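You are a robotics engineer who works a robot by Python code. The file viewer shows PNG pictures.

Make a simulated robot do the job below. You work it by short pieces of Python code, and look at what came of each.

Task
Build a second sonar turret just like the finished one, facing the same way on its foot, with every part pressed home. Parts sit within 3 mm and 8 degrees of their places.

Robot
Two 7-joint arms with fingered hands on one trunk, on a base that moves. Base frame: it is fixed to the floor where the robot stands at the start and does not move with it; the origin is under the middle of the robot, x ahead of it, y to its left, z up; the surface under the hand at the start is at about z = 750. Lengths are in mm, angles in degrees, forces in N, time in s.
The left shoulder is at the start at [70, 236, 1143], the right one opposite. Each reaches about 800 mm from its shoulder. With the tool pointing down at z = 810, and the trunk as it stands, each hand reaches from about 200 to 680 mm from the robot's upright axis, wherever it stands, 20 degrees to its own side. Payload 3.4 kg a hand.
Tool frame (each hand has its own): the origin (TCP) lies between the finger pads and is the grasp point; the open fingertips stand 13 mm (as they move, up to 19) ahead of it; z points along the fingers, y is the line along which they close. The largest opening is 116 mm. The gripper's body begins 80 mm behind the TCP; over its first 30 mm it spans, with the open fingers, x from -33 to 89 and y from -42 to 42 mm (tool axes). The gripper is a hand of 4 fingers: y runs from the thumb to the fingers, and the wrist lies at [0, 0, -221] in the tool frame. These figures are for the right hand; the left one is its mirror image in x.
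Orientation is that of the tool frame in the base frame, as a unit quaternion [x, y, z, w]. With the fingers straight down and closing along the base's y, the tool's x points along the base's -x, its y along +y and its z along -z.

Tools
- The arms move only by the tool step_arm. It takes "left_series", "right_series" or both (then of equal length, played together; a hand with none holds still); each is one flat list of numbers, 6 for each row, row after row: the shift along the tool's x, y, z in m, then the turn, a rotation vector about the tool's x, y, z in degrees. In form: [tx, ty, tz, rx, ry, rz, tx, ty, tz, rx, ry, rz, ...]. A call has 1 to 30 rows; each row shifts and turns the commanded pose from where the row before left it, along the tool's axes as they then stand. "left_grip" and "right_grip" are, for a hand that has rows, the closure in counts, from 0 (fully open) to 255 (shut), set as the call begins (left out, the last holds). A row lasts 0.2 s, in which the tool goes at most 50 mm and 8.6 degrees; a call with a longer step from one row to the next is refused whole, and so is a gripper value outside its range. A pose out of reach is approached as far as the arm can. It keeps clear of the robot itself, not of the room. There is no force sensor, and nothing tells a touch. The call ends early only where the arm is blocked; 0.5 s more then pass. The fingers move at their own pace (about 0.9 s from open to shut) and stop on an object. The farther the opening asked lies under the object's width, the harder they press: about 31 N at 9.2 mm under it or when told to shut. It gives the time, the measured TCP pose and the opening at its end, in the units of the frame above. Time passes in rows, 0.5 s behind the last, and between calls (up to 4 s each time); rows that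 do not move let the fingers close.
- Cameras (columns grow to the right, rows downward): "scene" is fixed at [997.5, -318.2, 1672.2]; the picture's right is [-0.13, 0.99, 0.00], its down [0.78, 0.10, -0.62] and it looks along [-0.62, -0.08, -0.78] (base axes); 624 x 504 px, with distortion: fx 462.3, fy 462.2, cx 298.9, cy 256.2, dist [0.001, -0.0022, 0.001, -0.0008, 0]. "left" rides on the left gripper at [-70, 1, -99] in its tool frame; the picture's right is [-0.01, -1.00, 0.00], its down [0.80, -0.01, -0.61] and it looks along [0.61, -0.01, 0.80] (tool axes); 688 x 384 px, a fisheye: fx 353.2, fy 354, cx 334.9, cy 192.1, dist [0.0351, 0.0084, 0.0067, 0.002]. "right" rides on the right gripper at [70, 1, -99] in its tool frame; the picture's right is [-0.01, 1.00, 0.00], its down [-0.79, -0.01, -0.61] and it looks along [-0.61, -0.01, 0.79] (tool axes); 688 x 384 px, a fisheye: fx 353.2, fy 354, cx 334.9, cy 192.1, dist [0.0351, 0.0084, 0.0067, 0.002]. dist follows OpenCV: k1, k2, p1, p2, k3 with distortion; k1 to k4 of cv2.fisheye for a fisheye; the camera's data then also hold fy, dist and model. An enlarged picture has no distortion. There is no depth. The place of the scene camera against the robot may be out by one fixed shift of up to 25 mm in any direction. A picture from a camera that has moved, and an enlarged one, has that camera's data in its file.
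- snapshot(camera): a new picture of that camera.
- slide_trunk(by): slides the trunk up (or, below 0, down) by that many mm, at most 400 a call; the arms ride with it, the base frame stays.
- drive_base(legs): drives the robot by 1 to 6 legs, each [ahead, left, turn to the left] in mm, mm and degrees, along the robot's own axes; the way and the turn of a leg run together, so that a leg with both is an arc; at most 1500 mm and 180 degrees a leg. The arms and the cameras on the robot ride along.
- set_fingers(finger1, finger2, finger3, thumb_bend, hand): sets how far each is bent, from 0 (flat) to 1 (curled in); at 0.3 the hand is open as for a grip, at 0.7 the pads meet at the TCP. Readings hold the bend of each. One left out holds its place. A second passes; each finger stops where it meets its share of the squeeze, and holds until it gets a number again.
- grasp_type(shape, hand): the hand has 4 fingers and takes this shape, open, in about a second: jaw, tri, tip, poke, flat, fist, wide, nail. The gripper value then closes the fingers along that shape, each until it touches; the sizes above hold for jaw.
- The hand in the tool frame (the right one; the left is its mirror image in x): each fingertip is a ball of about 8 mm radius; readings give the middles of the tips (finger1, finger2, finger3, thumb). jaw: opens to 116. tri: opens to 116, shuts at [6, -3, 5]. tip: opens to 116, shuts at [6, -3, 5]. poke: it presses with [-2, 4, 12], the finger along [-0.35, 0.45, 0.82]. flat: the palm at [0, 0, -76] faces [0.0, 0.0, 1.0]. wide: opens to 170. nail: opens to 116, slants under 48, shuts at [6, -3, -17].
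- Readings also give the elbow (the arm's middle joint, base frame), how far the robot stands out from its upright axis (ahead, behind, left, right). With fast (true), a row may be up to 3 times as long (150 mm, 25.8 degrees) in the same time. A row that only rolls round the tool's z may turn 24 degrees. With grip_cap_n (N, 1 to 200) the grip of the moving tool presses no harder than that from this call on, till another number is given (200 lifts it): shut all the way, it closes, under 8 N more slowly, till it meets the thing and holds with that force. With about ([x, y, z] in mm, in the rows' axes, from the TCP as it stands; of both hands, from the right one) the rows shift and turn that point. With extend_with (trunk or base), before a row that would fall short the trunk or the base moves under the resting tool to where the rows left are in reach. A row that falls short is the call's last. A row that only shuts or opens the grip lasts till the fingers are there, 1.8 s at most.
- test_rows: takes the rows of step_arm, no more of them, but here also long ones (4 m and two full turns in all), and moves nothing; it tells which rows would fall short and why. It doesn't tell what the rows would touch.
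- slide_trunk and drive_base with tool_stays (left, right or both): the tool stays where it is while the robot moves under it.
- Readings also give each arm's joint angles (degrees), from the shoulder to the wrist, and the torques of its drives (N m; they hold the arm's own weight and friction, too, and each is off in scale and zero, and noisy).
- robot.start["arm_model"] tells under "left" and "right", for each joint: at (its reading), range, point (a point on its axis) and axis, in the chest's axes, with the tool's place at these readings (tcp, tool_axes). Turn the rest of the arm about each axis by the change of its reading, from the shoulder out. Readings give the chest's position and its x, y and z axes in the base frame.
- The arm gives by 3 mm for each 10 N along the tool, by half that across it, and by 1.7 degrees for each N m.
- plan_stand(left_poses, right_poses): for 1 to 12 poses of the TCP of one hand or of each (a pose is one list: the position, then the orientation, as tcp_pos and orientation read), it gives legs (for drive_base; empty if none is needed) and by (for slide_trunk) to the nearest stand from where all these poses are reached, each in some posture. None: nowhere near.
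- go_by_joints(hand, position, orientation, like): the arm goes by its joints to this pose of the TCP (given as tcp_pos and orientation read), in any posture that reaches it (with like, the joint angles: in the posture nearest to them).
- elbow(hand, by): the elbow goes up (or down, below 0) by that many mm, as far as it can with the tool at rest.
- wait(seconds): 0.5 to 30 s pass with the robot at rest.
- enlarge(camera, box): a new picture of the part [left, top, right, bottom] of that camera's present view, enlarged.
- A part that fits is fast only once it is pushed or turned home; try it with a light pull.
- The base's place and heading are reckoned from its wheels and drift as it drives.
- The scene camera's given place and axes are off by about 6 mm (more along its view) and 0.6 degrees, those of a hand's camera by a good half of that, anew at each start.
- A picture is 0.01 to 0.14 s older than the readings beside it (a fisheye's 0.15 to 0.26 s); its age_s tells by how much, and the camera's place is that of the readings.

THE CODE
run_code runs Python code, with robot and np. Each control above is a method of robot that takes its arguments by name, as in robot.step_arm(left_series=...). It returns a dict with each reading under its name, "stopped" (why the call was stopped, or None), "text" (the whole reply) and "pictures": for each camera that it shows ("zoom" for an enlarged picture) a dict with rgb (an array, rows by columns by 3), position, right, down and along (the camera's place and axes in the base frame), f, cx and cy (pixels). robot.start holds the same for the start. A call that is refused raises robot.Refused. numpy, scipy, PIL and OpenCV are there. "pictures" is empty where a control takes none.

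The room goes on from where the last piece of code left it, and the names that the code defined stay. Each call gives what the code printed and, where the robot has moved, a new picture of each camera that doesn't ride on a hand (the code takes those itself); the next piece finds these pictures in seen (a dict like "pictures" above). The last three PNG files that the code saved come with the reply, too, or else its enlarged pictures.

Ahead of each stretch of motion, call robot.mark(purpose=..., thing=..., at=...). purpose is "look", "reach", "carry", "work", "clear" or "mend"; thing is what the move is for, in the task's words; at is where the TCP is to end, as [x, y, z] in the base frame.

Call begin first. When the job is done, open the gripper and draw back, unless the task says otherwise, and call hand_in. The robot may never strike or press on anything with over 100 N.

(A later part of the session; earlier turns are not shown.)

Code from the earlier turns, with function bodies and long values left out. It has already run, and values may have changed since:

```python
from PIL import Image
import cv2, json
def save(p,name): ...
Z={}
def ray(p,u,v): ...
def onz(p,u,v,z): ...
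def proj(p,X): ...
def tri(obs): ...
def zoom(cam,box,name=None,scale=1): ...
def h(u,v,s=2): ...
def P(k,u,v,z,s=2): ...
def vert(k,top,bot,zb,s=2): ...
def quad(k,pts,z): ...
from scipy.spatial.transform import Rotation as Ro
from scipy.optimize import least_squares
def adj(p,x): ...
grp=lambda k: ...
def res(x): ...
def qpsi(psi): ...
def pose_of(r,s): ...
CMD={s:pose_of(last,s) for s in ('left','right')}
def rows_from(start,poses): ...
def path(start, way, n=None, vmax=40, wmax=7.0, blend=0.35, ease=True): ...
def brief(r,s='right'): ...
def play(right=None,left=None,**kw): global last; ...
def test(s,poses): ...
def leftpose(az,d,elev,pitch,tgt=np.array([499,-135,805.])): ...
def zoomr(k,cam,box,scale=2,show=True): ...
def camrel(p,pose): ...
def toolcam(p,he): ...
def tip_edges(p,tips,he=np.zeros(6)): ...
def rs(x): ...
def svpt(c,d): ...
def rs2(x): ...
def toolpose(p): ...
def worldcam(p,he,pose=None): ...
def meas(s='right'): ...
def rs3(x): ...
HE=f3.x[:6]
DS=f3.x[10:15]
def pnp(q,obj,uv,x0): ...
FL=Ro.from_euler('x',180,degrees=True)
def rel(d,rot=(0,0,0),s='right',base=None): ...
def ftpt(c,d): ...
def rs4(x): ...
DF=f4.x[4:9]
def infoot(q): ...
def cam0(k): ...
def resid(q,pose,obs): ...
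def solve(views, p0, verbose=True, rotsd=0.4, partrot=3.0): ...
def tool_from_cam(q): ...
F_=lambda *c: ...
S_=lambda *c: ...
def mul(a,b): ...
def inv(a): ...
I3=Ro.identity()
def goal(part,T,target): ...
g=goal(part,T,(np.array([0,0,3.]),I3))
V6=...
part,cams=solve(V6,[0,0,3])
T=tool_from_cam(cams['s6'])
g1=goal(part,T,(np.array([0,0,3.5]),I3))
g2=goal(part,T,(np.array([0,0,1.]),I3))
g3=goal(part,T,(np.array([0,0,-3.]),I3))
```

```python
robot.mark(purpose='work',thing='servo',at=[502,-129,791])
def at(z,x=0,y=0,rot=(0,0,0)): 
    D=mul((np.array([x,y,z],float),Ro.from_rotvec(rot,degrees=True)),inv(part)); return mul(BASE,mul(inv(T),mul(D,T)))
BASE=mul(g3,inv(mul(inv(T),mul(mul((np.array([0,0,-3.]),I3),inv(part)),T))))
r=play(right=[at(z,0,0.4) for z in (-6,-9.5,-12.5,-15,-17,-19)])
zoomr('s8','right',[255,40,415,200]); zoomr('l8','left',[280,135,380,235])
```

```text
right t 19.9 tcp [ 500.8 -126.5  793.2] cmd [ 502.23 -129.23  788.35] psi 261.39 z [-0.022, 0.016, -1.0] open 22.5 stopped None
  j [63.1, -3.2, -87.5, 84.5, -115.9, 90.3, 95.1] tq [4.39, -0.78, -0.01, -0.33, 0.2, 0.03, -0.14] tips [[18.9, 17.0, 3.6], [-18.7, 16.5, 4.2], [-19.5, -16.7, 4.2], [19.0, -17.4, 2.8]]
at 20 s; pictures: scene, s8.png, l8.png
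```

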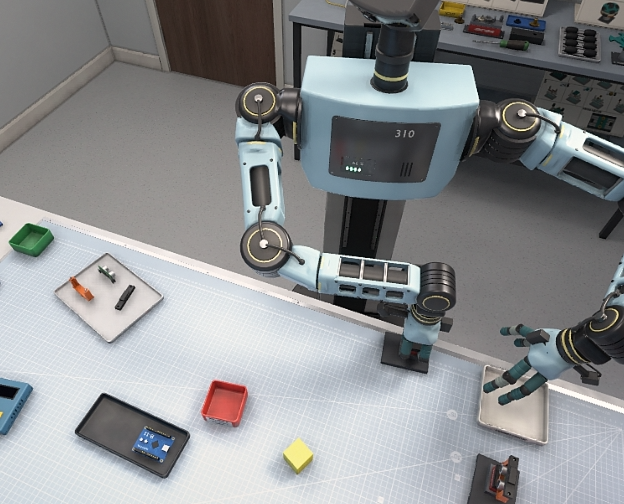

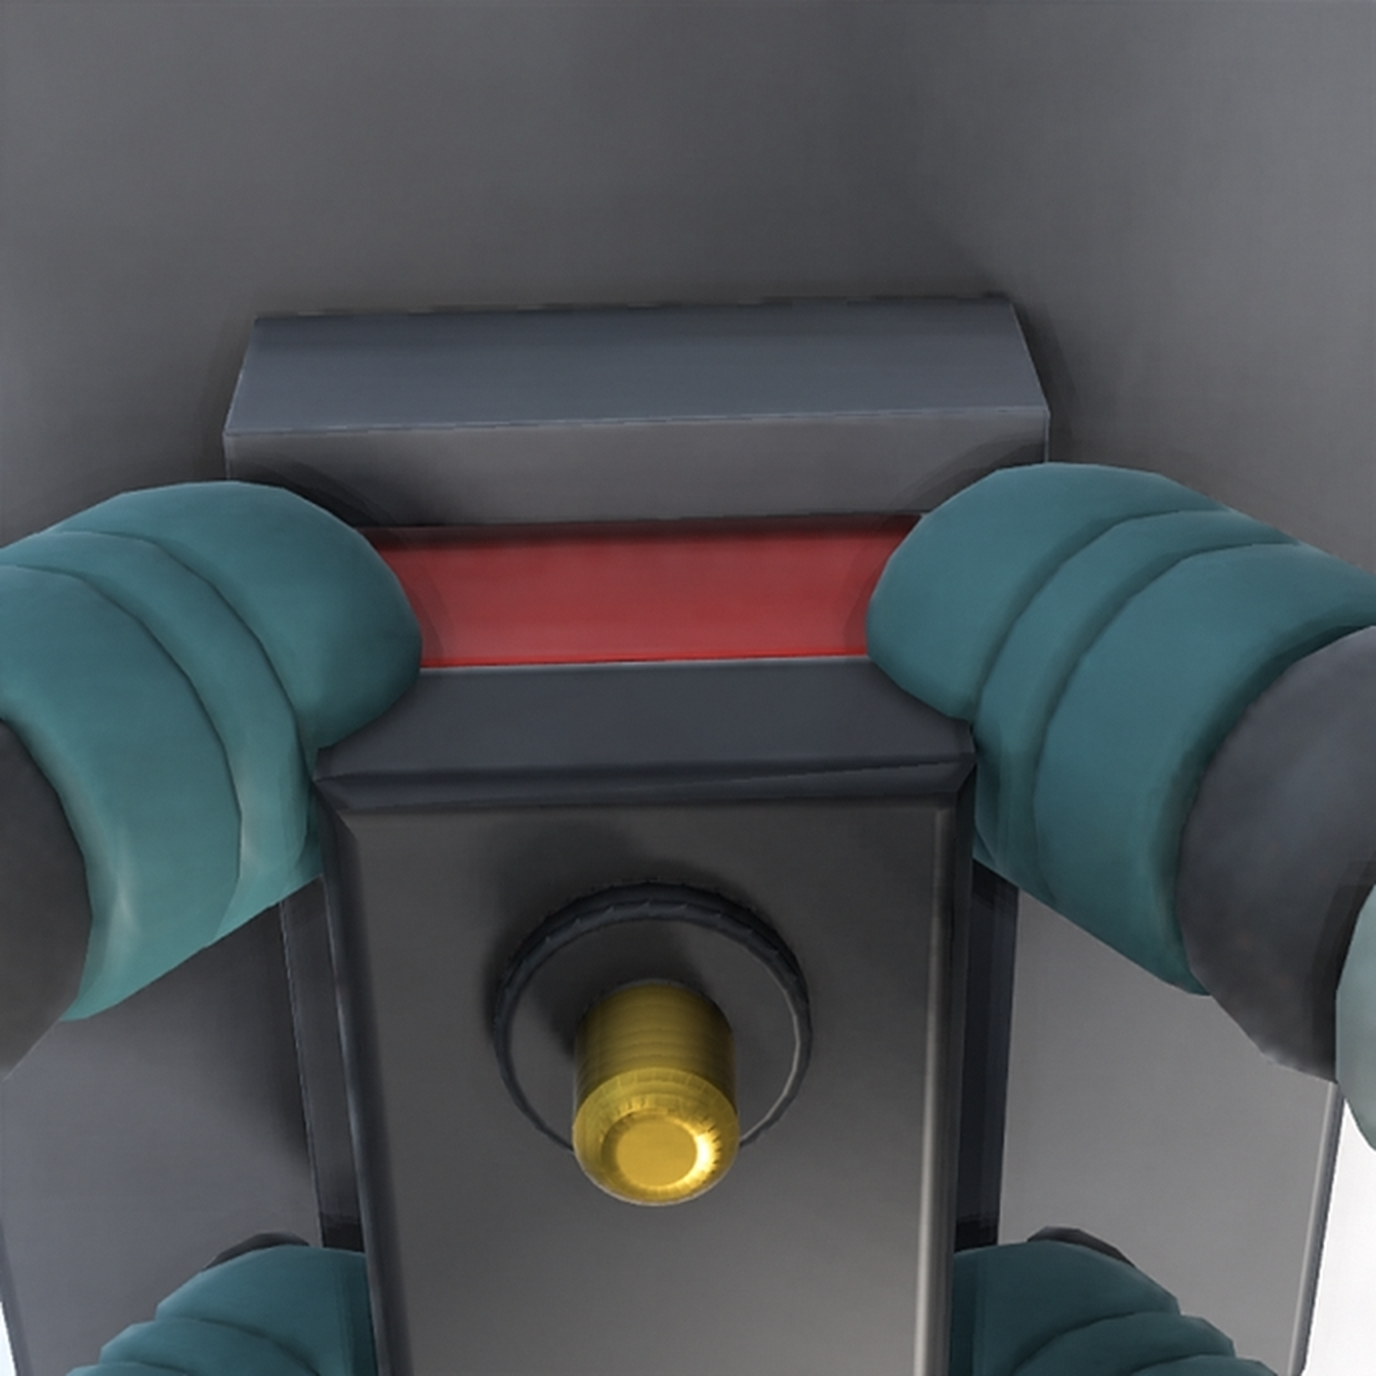

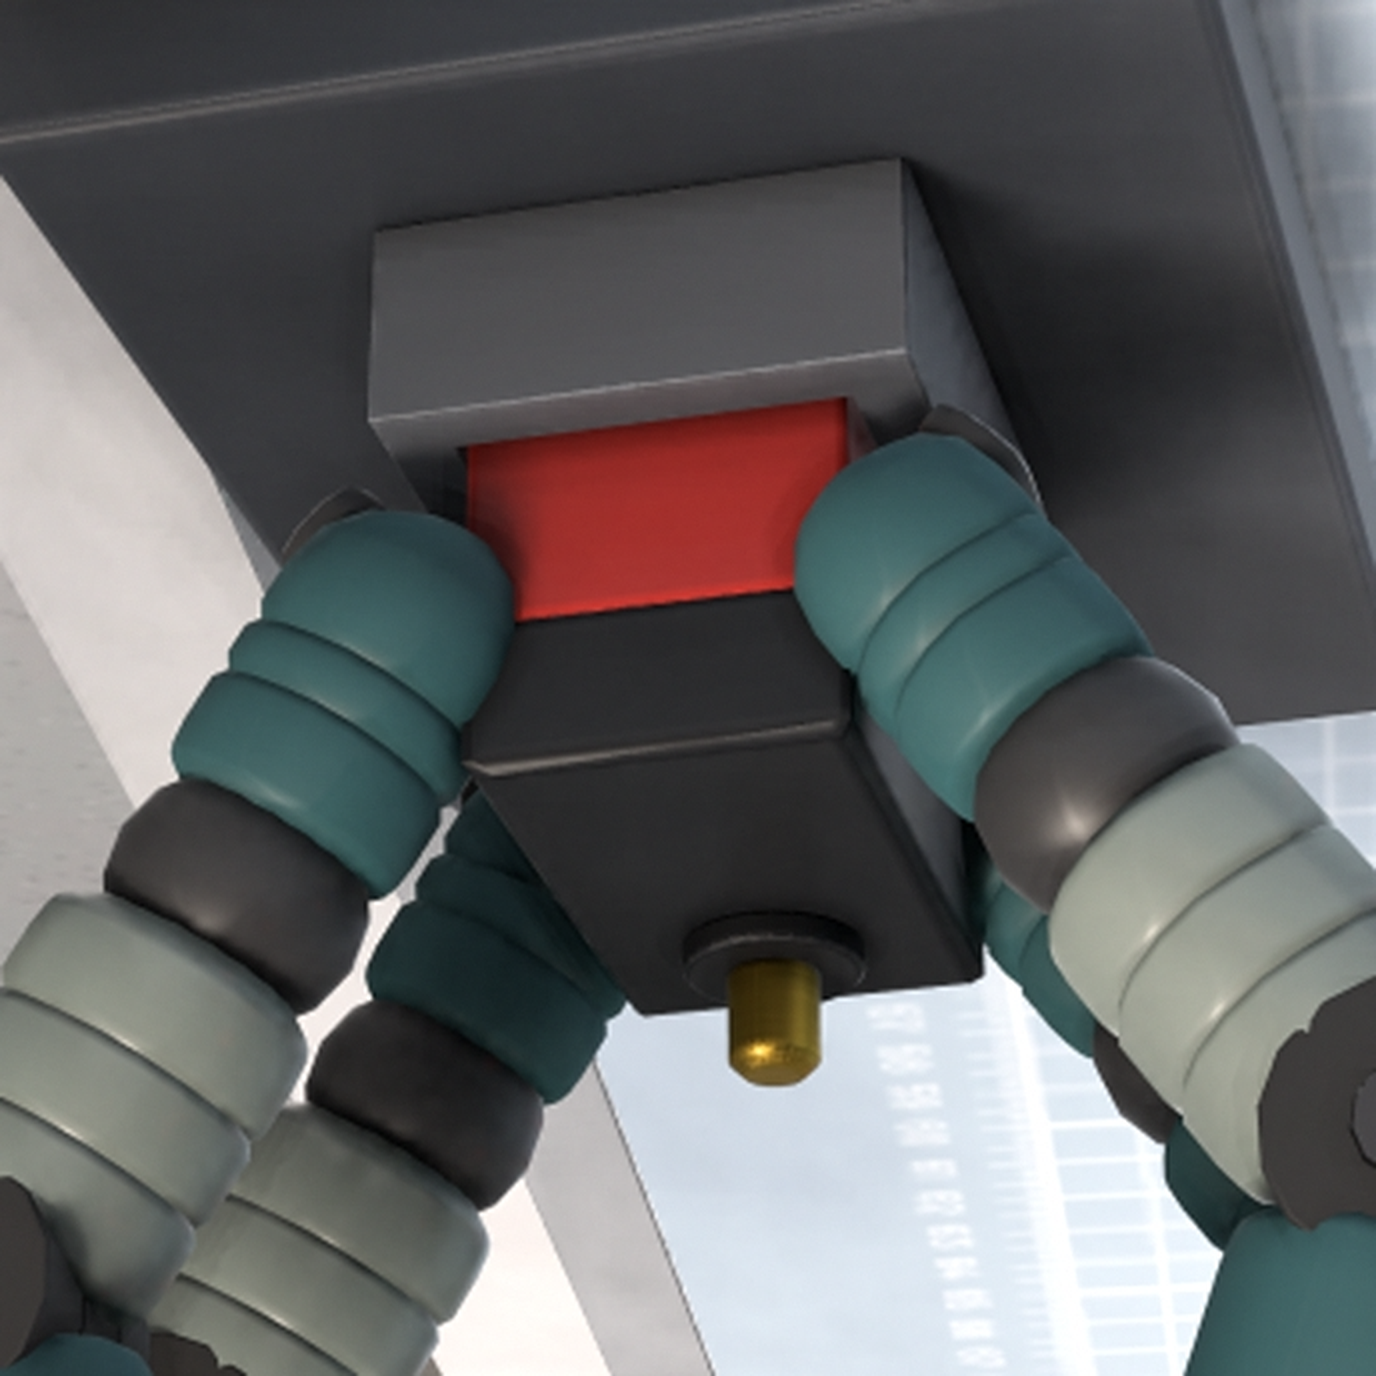

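```python
V8={'s8':([(F_('o',1,1),223,436),(F_('o',1,-1),1049,412),(F_('ob',1,1),255,319),(F_('ob',1,-1),1012,299),([F_('o',1,1),F_('o',-1,1)],322,1240),([F_('o',1,-1),F_('o',-1,-1)],998,1240)],
          [(S_(1,1,1),315,779),(S_(1,-1,1),975,760),([S_(1,-1,1),S_(-1,-1,1)],948,1370),([S_(1,1,1),S_(-1,1,1)],379,1370),(S_('sh'),656,1153)]),
    'l8':([(F_('o',-1,-1),369,421),(F_('o',-1,1),906,349),(F_('i',-1,-1),455,447),(F_('i',-1,1),854,397),(F_('ob',-1,-1),375,232),(F_('ob',-1,1),902,157)],
          [(S_(-1,-1,1),464,773),(S_(-1,1,1),848,732),(S_(1,1,1),982,979),(S_(1,-1,1),640,1016),(S_('sh'),775,1075)])}
p8,c8=solve(V8,[0,0,-13])
# finished turret in the scene camera: socket corners give its frame, then servo's top and red band
def Pm(u,v,z): return P('m',u,v,z)
zr=776.0
a=Pm(524,327,zr); b=Pm(436,780,zr); print('model socket length',np.linalg.norm(a-b), vert('m',(436,780),(400,808),zr-13.67)[0])
ex=(b-a)/np.linalg.norm(b-a); ey=np.cross([0,0,1],ex); cen=(a+b)/2+ey*DF[3]/2
def height(u,v,xy):
    o,d=ray(Z['m'],*h(u,v)); X=cen+ex*xy[0]+ey*xy[1]; t=((X[:2]-o[:2])@d[:2])/(d[:2]@d[:2]); Y=o+t*d; return Y[2]-zr,np.linalg.norm(Y[:2]-X[:2])
print('servo top corner',height(566,700,(DS[0]/2,-DS[1]/2)),height(628,338,(-DS[0]/2,-DS[1]/2)),'band top',height(534,726,(DS[0]/2,-DS[1]/2)),height(599,360,(-DS[0]/2,-DS[1]/2)))
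# band top height on the held servo
q=cams['s6']; 
for u,v,sy in [(420,661,0.72),(870,650,-0.75)]:
    o,d=ray(q,*h(u,v)); o,d=part[1].inv().apply(o-part[0]),part[1].inv().apply(d); print(o+d*(DS[0]/2-o[0])/d[0])
```

```text
part pos [  0.03  -0.   -12.2 ] rot [0.12 0.87 0.08] sd [0.24 0.11 0.08 0.2  0.29 0.11]
 cam adj [[ 3.2   0.9   0.01  0.22  0.69  0.22]
 [ 2.04  1.86  0.87  0.21  0.23 -0.  ]]
 res px [-0.1 -0.6 -0.3  0.5  0.5  0.  -0.4  0.1  0.4 -0.2 -1.2  0.3  0.9  0.1  0.5 -0.2  0.1 -0.4 -0.1  0.2 -0.2  1.1  0.8 -0.1 -1.  -0.6  0.2 -0.4 -0.2
  0.4 -0.3  0.2  0.6 -0.9  0.9 -0.  -1.3 -1.2  0.2  4.3]
model socket length 49.7713907133399 [765.93  -8.12 775.06]
servo top corner (np.float64(24.194243919299083), np.float64(0.01755207336447473)) (np.float64(21.877893578368003), np.float64(0.10257188795101647)) band top (np.float64(13.392250857665317), np.float64(0.19484280064795342)) (np.float64(12.715601889701475), np.float64(0.04560096426402802))
[19.82  8.62 24.85]
[19.82 -8.75 24.95]
at 20 s; pictures: none, as the robot has not moved
```

```python
r=play(right=[at(z,0,0.4) for z in (-21,-23)])
zoomr('l9','left',[280,135,380,235])
```

```text
right t 20.6 tcp [ 501.  -126.5  792.9] cmd [ 502.19 -129.22  784.35] psi 261.55 z [-0.022, 0.016, -1.0] open 22.9 stopped None
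  j [63.1, -3.3, -87.5, 84.1, -115.9, 90.2, 94.8] tq [2.59, 0.28, -1.52, -1.49, -0.13, -0.46, -0.11] tips [[18.9, 17.0, 3.6], [-18.7, 16.5, 4.2], [-18.1, -16.5, 4.0], [19.0, -17.4, 2.8]]
at 21 s; pictures: scene, l9.png
```

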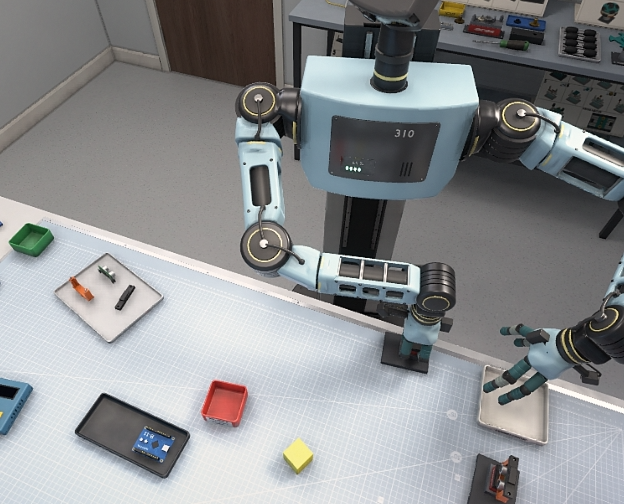

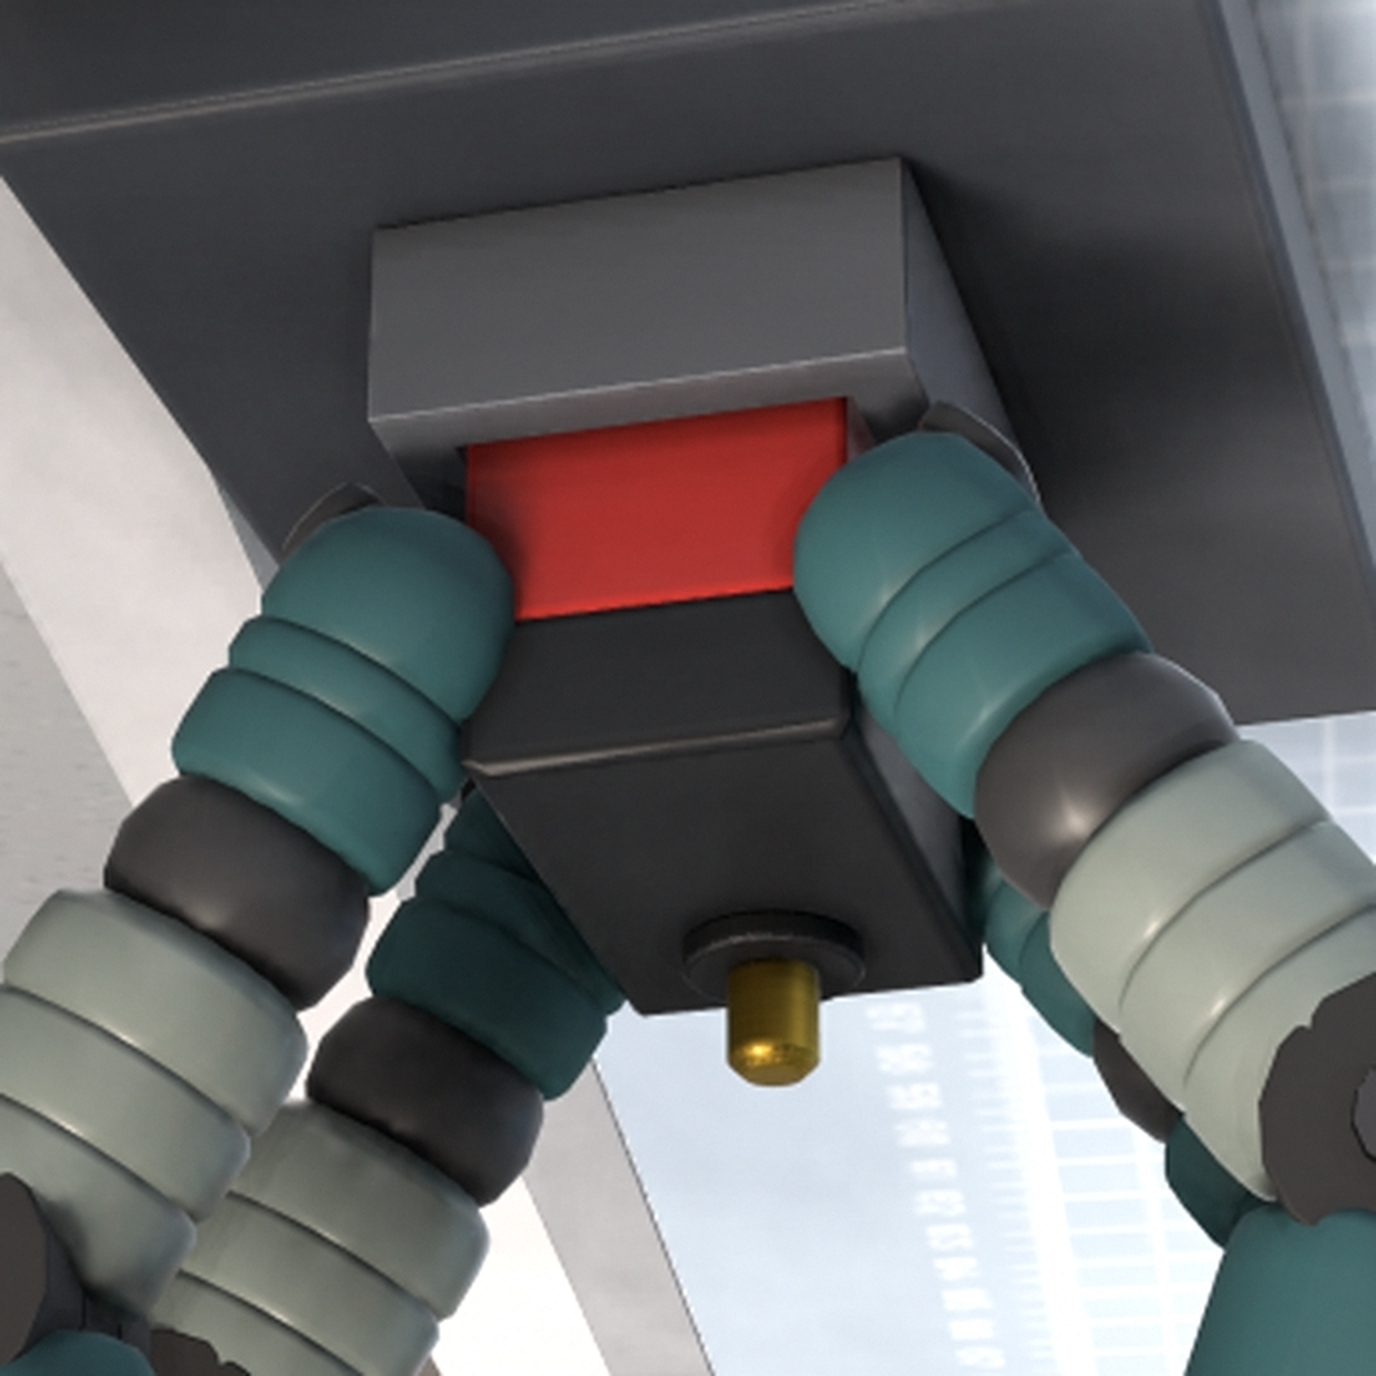

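```python
r=play(right=[at(z,0,0.4) for z in (-17,-12.5,-10.3)])
zoomr('l10','left',[260,110,400,250])
```

```text
right t 21.5 tcp [ 501.  -126.6  793.7] cmd [ 502.32 -129.27  797.05] psi 261.56 z [-0.025, 0.013, -1.0] open 22.8 stopped None
  j [63.3, -3.0, -87.4, 84.8, -115.6, 90.6, 95.3] tq [10.66, -2.27, 6.02, 2.84, -0.12, 0.28, -0.02] tips [[18.9, 17.0, 3.6], [-19.1, 16.8, 4.2], [-18.1, -16.5, 4.0], [19.0, -17.4, 2.8]]
at 21 s; pictures: scene, l10.png
```

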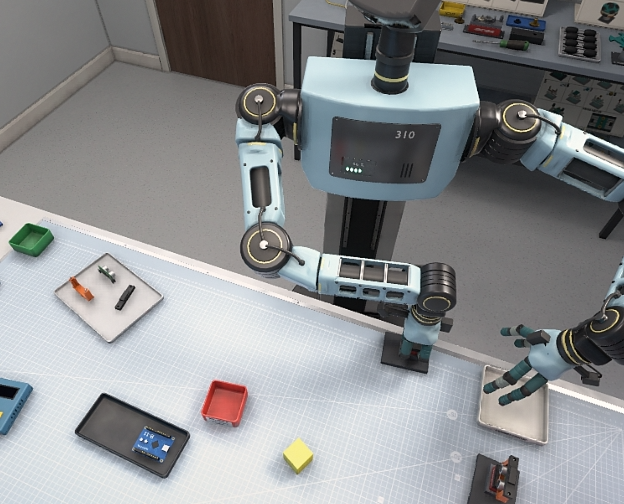

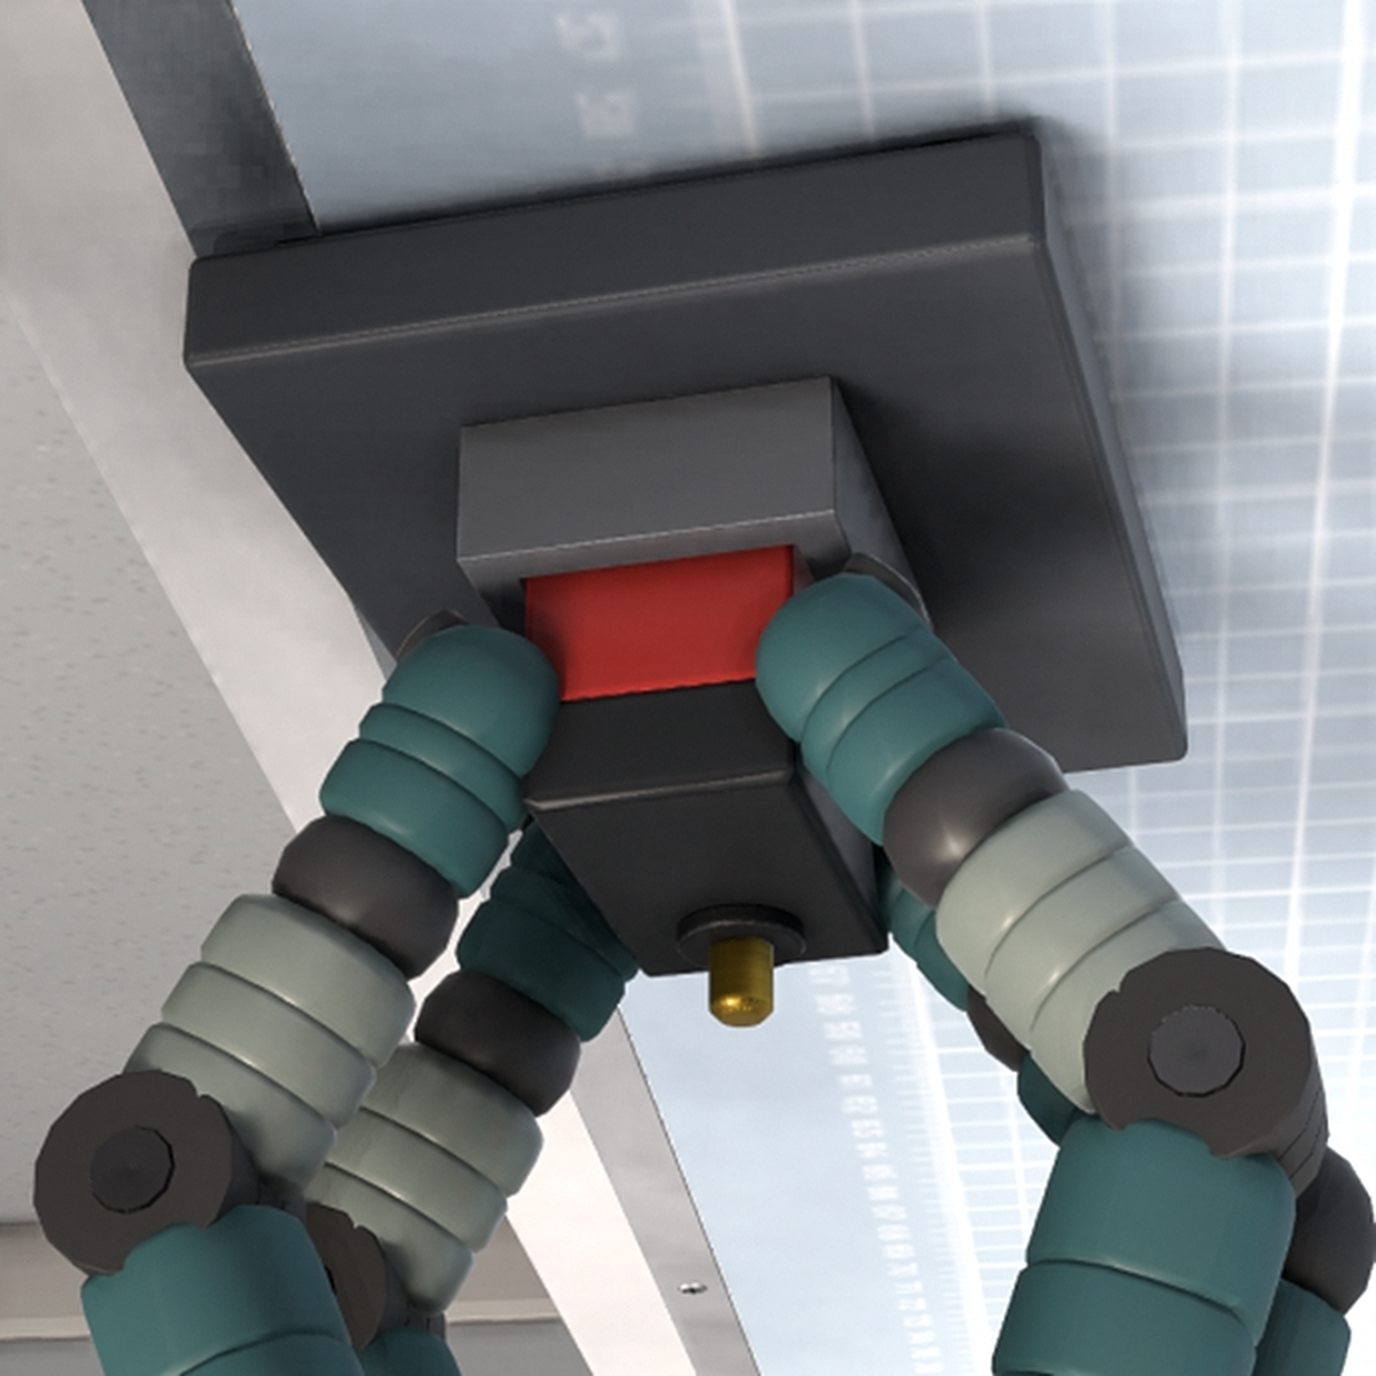

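```python
zoomr('ta','scene',[60,262,108,308],show=False); zoomr('tb','scene',[88,256,128,290],show=False)
robot.mark(purpose='clear',thing='servo',at=[502,-135,860])
p0,R0=CMD['right']
play(right=[(p0-[0,0,1.5],R0)],right_grip=160)
robot.mark(purpose='reach',thing='bracket',at=[427,-901,785])
pp=path(CMD['right'],[(p0+[0,0,70],R0),([432,-890,880],qpsi(236.5)),([427,-901,850],qpsi(236.5))],vmax=46,blend=0.45)
print(len(pp)); r=play(right=pp)
zoomr('b1','right',[250,0,420,190]); 
S3=robot.snapshot(camera='right')['pictures']['right']; Image.fromarray(S3['rgb']).resize((1376,768),Image.LANCZOS).save('r.png')
```

```text
right t 22.2 tcp [ 501.1 -127.   793.6] cmd [ 502.32 -129.27  795.55] psi 261.39 z [-0.025, 0.013, -1.0] open 33.0 stopped None
  j [63.2, -3.0, -87.4, 84.8, -115.7, 90.5, 95.3] tq [9.15, -2.76, 5.31, 2.39, 0.03, 0.03, -0.07] tips [[18.9, 21.8, 4.9], [-19.4, 23.2, 4.4], [-19.0, -22.0, 4.2], [19.3, -23.4, 2.9]]
21
right t 27.1 tcp [ 427.8 -903.5  850. ] cmd [ 427. -901.  850.] psi 236.56 z [-0.001, -0.003, -1.0] open 43.8 stopped None
  j [55.2, 105.4, -79.2, 80.4, -76.8, 69.0, 6.6] tq [1.96, 7.51, 5.45, -1.29, -0.02, -0.01, -0.04] tips [[18.9, 30.0, 4.1], [-19.3, 29.3, 4.0], [-19.1, -29.3, 3.5], [19.4, -28.8, 4.5]]
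at 27 s; pictures: scene, b1.png, r.png
```

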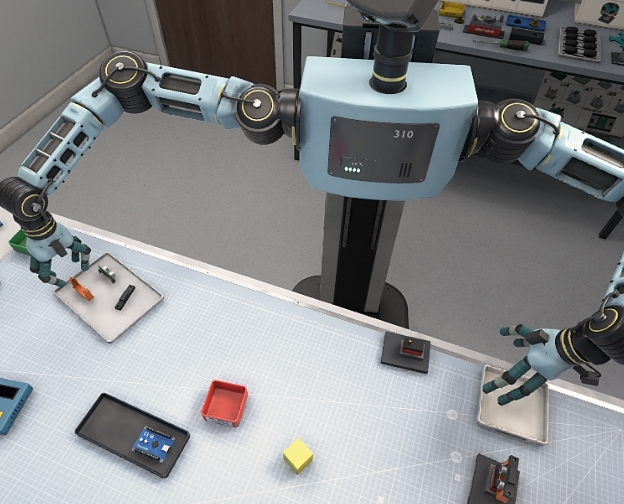

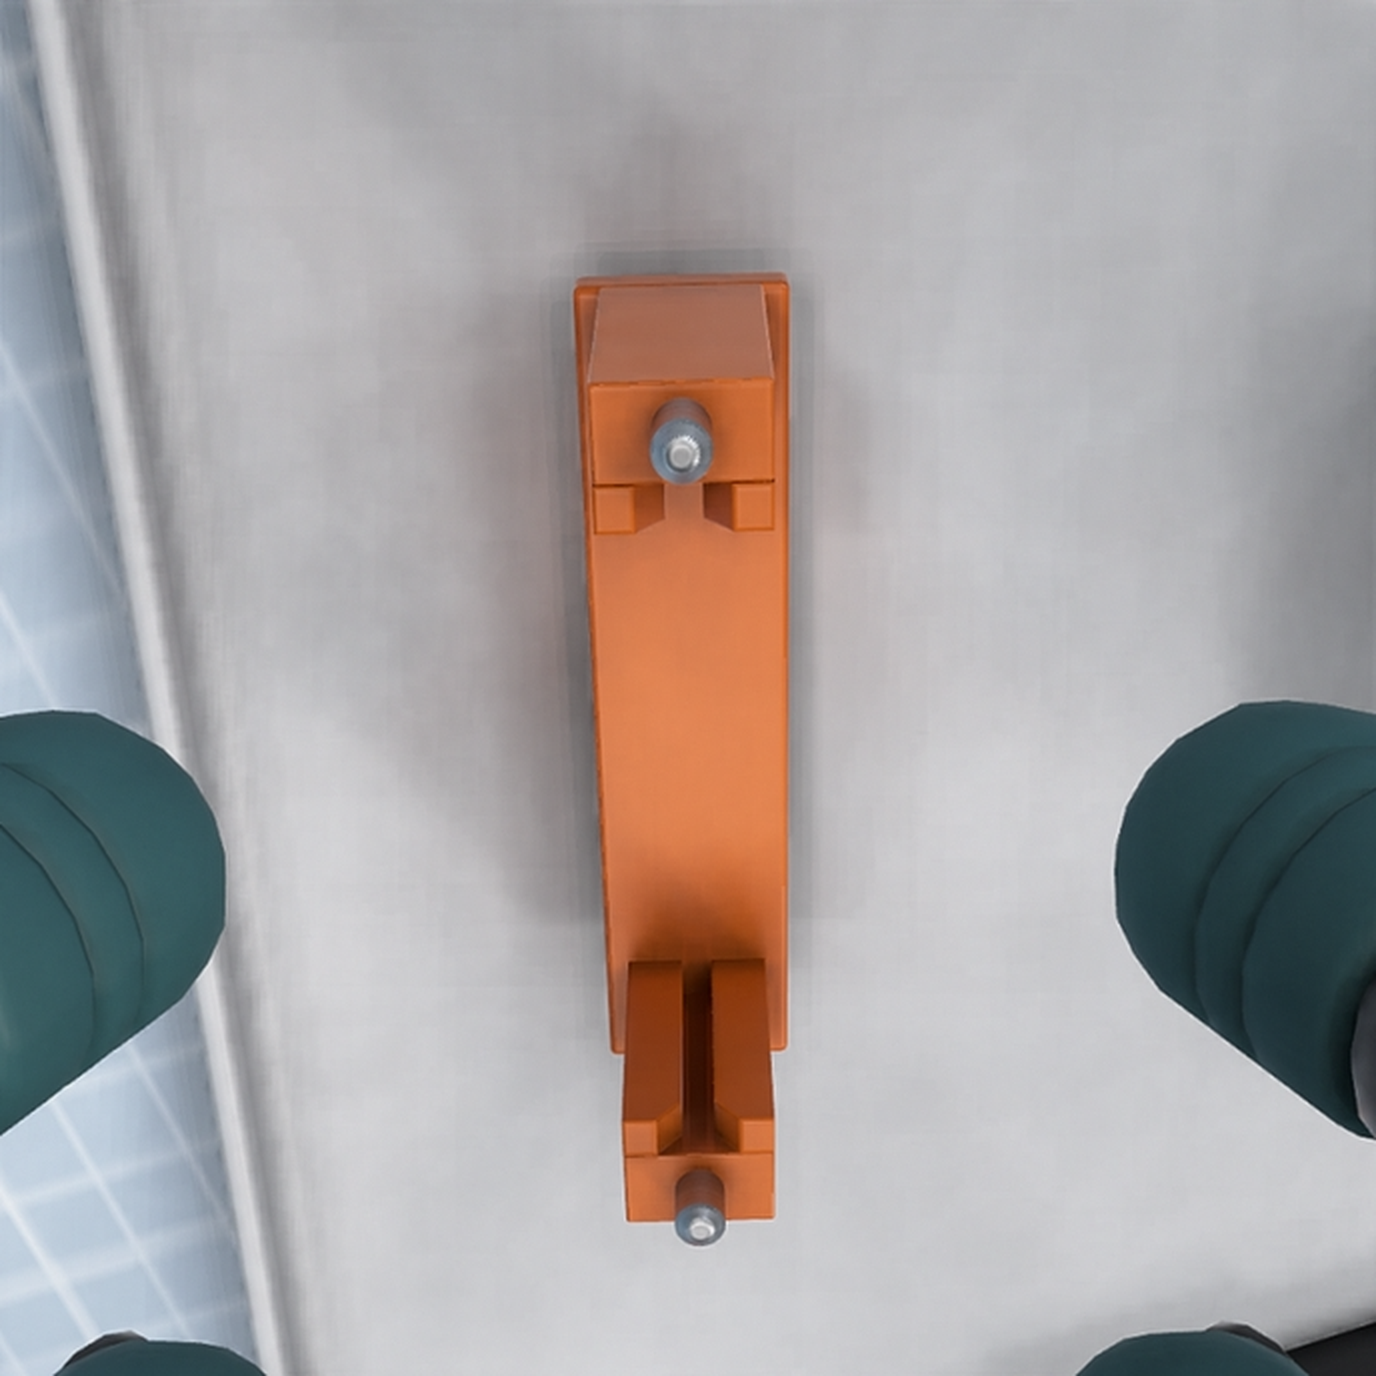

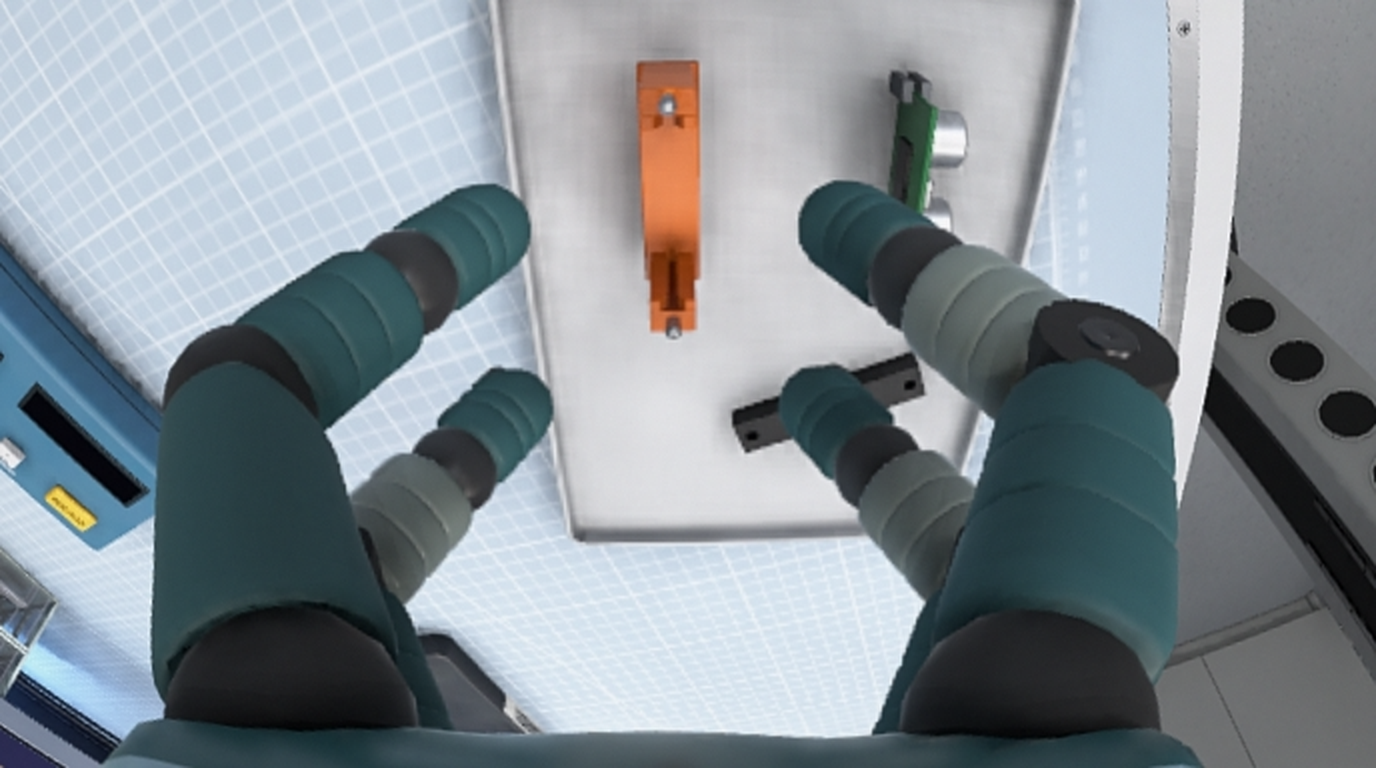

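```python
BN=['xo','xm','xi','w','H','xp','Hp','wc','ws','Lp','Wp']
def bpt(c,d):
    g=lambda s:0 if s=='0' else (-d[BN.index(s[1:])] if s[0]=='-' else d[BN.index(s)])
    return np.array([g(s) for s in c.split()],float)
BO={'b1':[('xo w H',589,383),('xo -w H',774,378),('xm w H',593,485),('xm -w H',775,481),('xi w H',595,533),('xi -w H',774,529),('xi wc H',635,533),('xi -wc H',734,530),('xo w 0',601,287),('xo -w 0',763,284),('xp 0 Hp',681,455),
 ('-xi w H',623,1122),('-xi -w H',775,1119),('-xm w H',625,1156),('-xm -w H',775,1153),('-xo w H',627,1221),('-xo -w H',775,1218),('-xi w 0',628,962),('-xi -w 0',764,959),('-xi ws 0',682,961),('-xi -ws 0',712,960),('-xp 0 Hp',701,1231),('Lp Wp 0',574,286),('Lp -Wp 0',789,281),('-Lp Wp 0',611,1052),('-Lp -Wp 0',787,1049)],
 'a':[('-xo w H',392,650),('-xo -w H',468,593),('-xi -w H',427,555),('-xi w H',351,610),('xo w H',114,405),('xo -w H',190,351),('xi w H',152,438),('xi -w H',228,383),('xi w 0',229,553),('xi -w 0',302,500),('-xo w 0',463,757),('-xo -w 0',536,702),('xp 0 Hp',148,362),('-xp 0 Hp',404,580)]}
def rsb(x):
    d=x[4:15]; r=[]
    for i,k in enumerate(BO):
        q=adj(worldcam(Z[k],HE) if k=='b1' else Z[k],x[15+6*i:21+6*i])
        for c,u,v in BO[k]:
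            r+=list((proj(q,x[:3]+Ro.from_euler('z',x[3],degrees=True).apply(bpt(c,d)))[0]-h(u,v))/0.7)
        r+=list(x[15+6*i:18+6*i]/(0.7 if k=='b1' else 3))+list(x[18+6*i:21+6*i]/(0.2 if k=='b1' else 0.5))
    return np.array(r)
fb=least_squares(rsb,np.r_[427,-901,765,237,32,26,23,6,28,29,34,3,1,34,8,np.zeros(12)],loss='soft_l1')
DB=fb.x[4:15]; print(fb.x[:4],dict(zip(BN,np.round(DB,2))),fb.x[15:].reshape(2,6)); print(np.round(fb.fun,1))
B_=lambda c:bpt(c,DB)
t_,R_,e_=pnp(toolcam(Z['b1'],HE),[B_(c) for c,u,v in BO['b1']],[(u,v) for c,u,v in BO['b1']],([0,0,85],FL)); print(t_,(R_*FL.inv()).as_rotvec(degrees=True),e_)
zoomr('bd1','right',[425,25,505,125]); zoomr('sv','scene',[385,322,441,376])
```

```text
[ 429.09 -898.31  767.35  237.75] {'xo': np.float64(31.77), 'xm': np.float64(25.58), 'xi': np.float64(22.52), 'w': np.float64(5.91), 'H': np.float64(27.07), 'xp': np.float64(28.93), 'Hp': np.float64(32.97), 'wc': np.float64(3.27), 'ws': np.float64(1.31), 'Lp': np.float64(31.77), 'Wp': np.float64(7.86)} [[-0.06  0.11 -0.05  0.54 -0.25  0.26]
 [ 1.26 -2.77  0.87  0.35  0.18 -0.03]]
[-0.6  0.9  0.3  1.1 -0.1 -0.1 -0.4 -0.4  0.1 -0.1  0.3 -0.4  0.2 -0.8  0.2 -0.4 -0.6 -0.2 -0.4 -1.   1.   0.  -0.1  0.  -0.3 -0.1 -0.4 -0.3 -0.3
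 -0.4  0.4  0.2 -0.3  0.2  0.9 -0.3  0.5 -0.3 -0.1 -0.4 -0.  -0.1 -0.1  0.1 -0.3  1.   0.2  0.6  0.4  2.5 -0.2  1.9 -0.1  0.2 -0.1  2.7 -1.2  1.3
 -0.1 -2.2 -0.6 -2.2 -0.8 -0.5 -0.2  0.6  0.2 -0.4 -0.5 -0.7  1.4  0.8  0.7  0.9  0.1 -0.   0.2 -1.   0.7  1.4  1.   0.4 -0.4  0.1 -2.1  1.6  0.4
 -0.9  0.3  0.7  0.4 -0.1]
[-3.01  1.33 83.2 ] [-0.02  0.6  -0.72] 1.4635508755807223
at 27 s; pictures: bd1.png, sv.png
```

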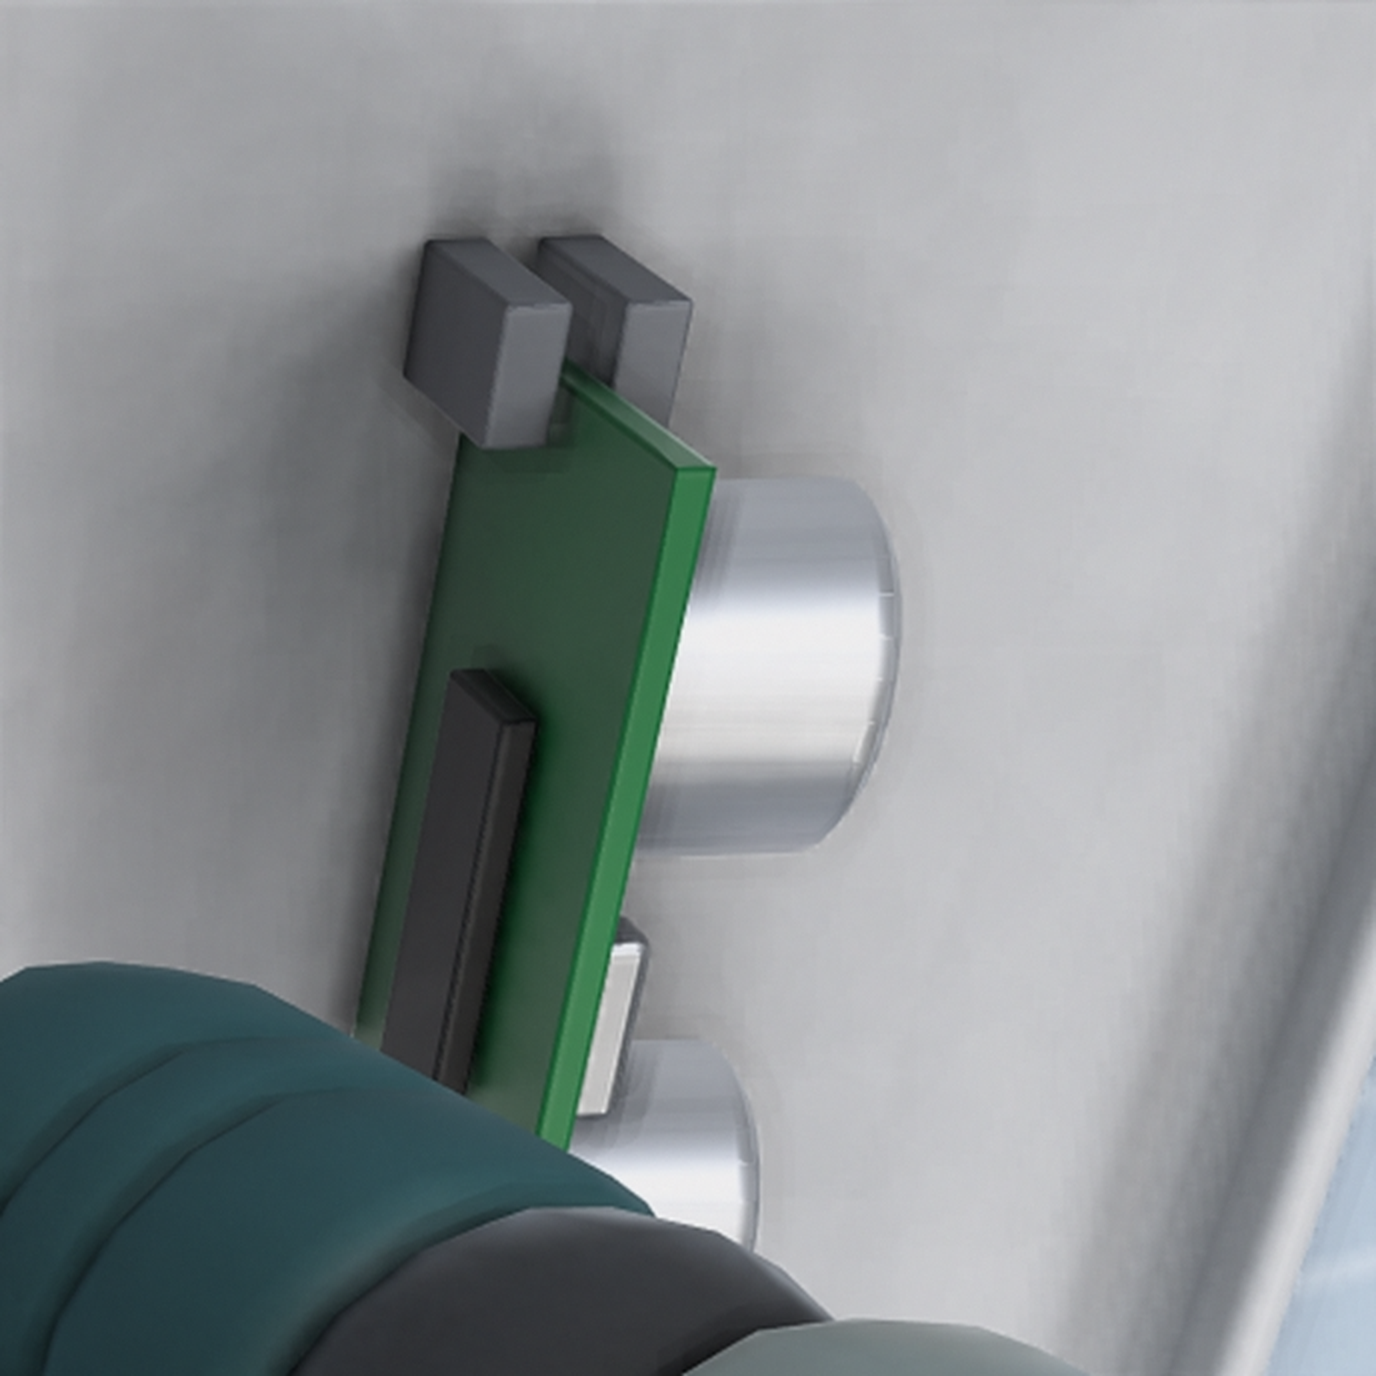

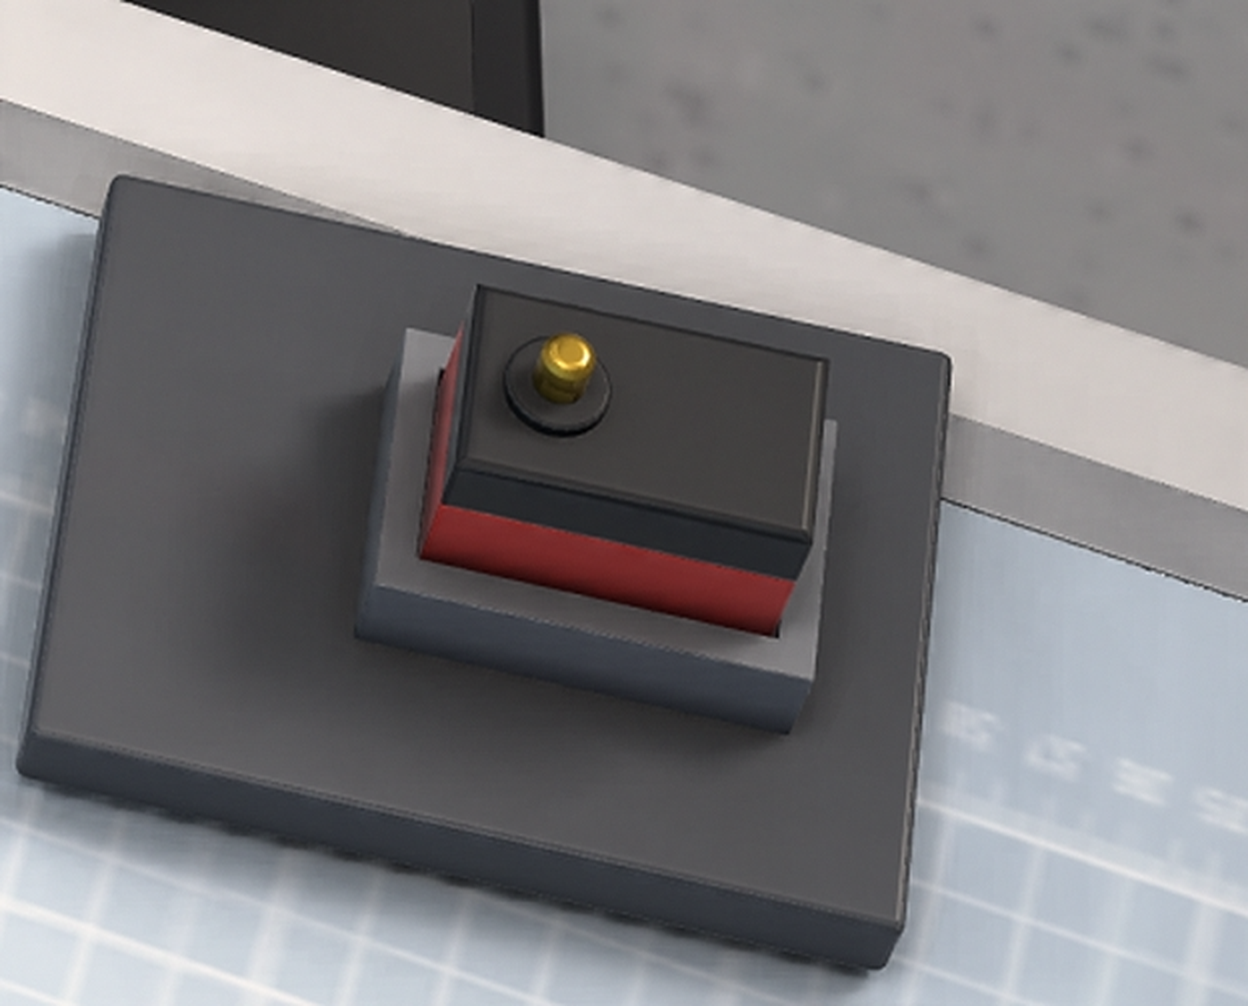

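```python
sx=DS[3]
print('post bottom',height(641,905,(sx+DB[0],-DB[3])),height(758,965,(sx+DB[0],DB[3])), 'rail bottom', height(645,852,(sx+DB[2],-DB[3])))
print('bar top',[height(*p,(sx+a*34.1,b*6.9)) for p,a,b in [((857,181),-1,-1),((997,242),-1,1),((892,913),1,1),((750,850),1,-1)]])
print('bar holes',height(919,256,(sx-DB[5],0)),height(828,830,(sx+DB[5],0)),'pins',height(909,263,(sx-DB[5],0)),height(817,835,(sx+DB[5],0)))
print('bar bottom',height(719,868,(sx+34.1,-6.9)),height(862,932,(sx+34.1,6.9)),height(825,207,(sx-34.1,-6.9)))
# hub in picture c: fit camera to the bracket, then overlay a hub guess
Cc=[('-xo -w H',232,839),('-xo w H',241,902),('-xi -w H',152,808),('-xp 0 Hp',172,877),('-xi -w 0',333,739),('-xo -w 0',405,765),('-xo w 0',411,828)]
tb,Rb,e=pnp(Z['c'],[B_(c) for c,u,v in Cc],[(u,v) for c,u,v in Cc],([428,-903,763],Ro.from_euler('z',238,degrees=True))); print(tb,e,Rb.as_euler('zyx',degrees=True))
def circ(c,r,z): a=np.linspace(0,2*np.pi,60); return np.stack([c[0]+r*np.cos(a),c[1]+r*np.sin(a),z+0*a],1)
def overlay(k,q,lines,name='ov',s=2,crop=None):
    im=np.array(Image.fromarray(Z[k]['rgb']).resize((Z[k]['rgb'].shape[1]*s,Z[k]['rgb'].shape[0]*s),Image.LANCZOS))
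    for L,col in lines:
        pp=(proj(q,L)+.5)*s-.5; cv2.polylines(im,[np.round(pp*16).astype(np.int32)],False,col,1,cv2.LINE_AA,4)
    if crop: im=im[crop[1]:crop[3],crop[0]:crop[2]]
    Image.fromarray(im).save(name+'.png')
hp=np.array([(215,616),(245,625),(275,648),(295,675),(301,692),(180,621),(150,631)],float)
overlay('c',Z['c'],[(tb+Rb.apply(circ((0,0),8,-11.5)),(0,0,255)),(tb+Rb.apply(circ((0,0),8,-3.3)),(0,255,0))],s=3,crop=(0,750,800,1400))
```

```text
post bottom (np.float64(41.14745293333567), np.float64(0.025813718143304226)) (np.float64(39.58908293346599), np.float64(0.1768828744824102)) rail bottom (np.float64(32.76671586690907), np.float64(2.182285776631464))
bar top [(np.float64(74.28677663660812), np.float64(0.35731305091342236)), (np.float64(74.07353431120157), np.float64(0.3830727121398852)), (np.float64(75.8577760059186), np.float64(0.020402725469556824)), (np.float64(76.43232454837823), np.float64(0.46238205909362906))]
bar holes (np.float64(74.85208550211507), np.float64(0.09268457280633009)) (np.float64(75.51012056510956), np.float64(0.30073389469475514)) pins (np.float64(72.14749228008486), np.float64(0.03475458045052012)) (np.float64(72.72946787592298), np.float64(0.1621960922328123))
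bar bottom (np.float64(67.87797530215528), np.float64(0.3172735975156489)) (np.float64(67.56247651525018), np.float64(0.03583663173907847)) (np.float64(64.99535674244373), np.float64(0.3375193699061536))
[ 427.52 -902.68  764.96] 1.204738324253242 [-122.2     0.06   -0.47]
at 27 s; pictures: ov.png
```

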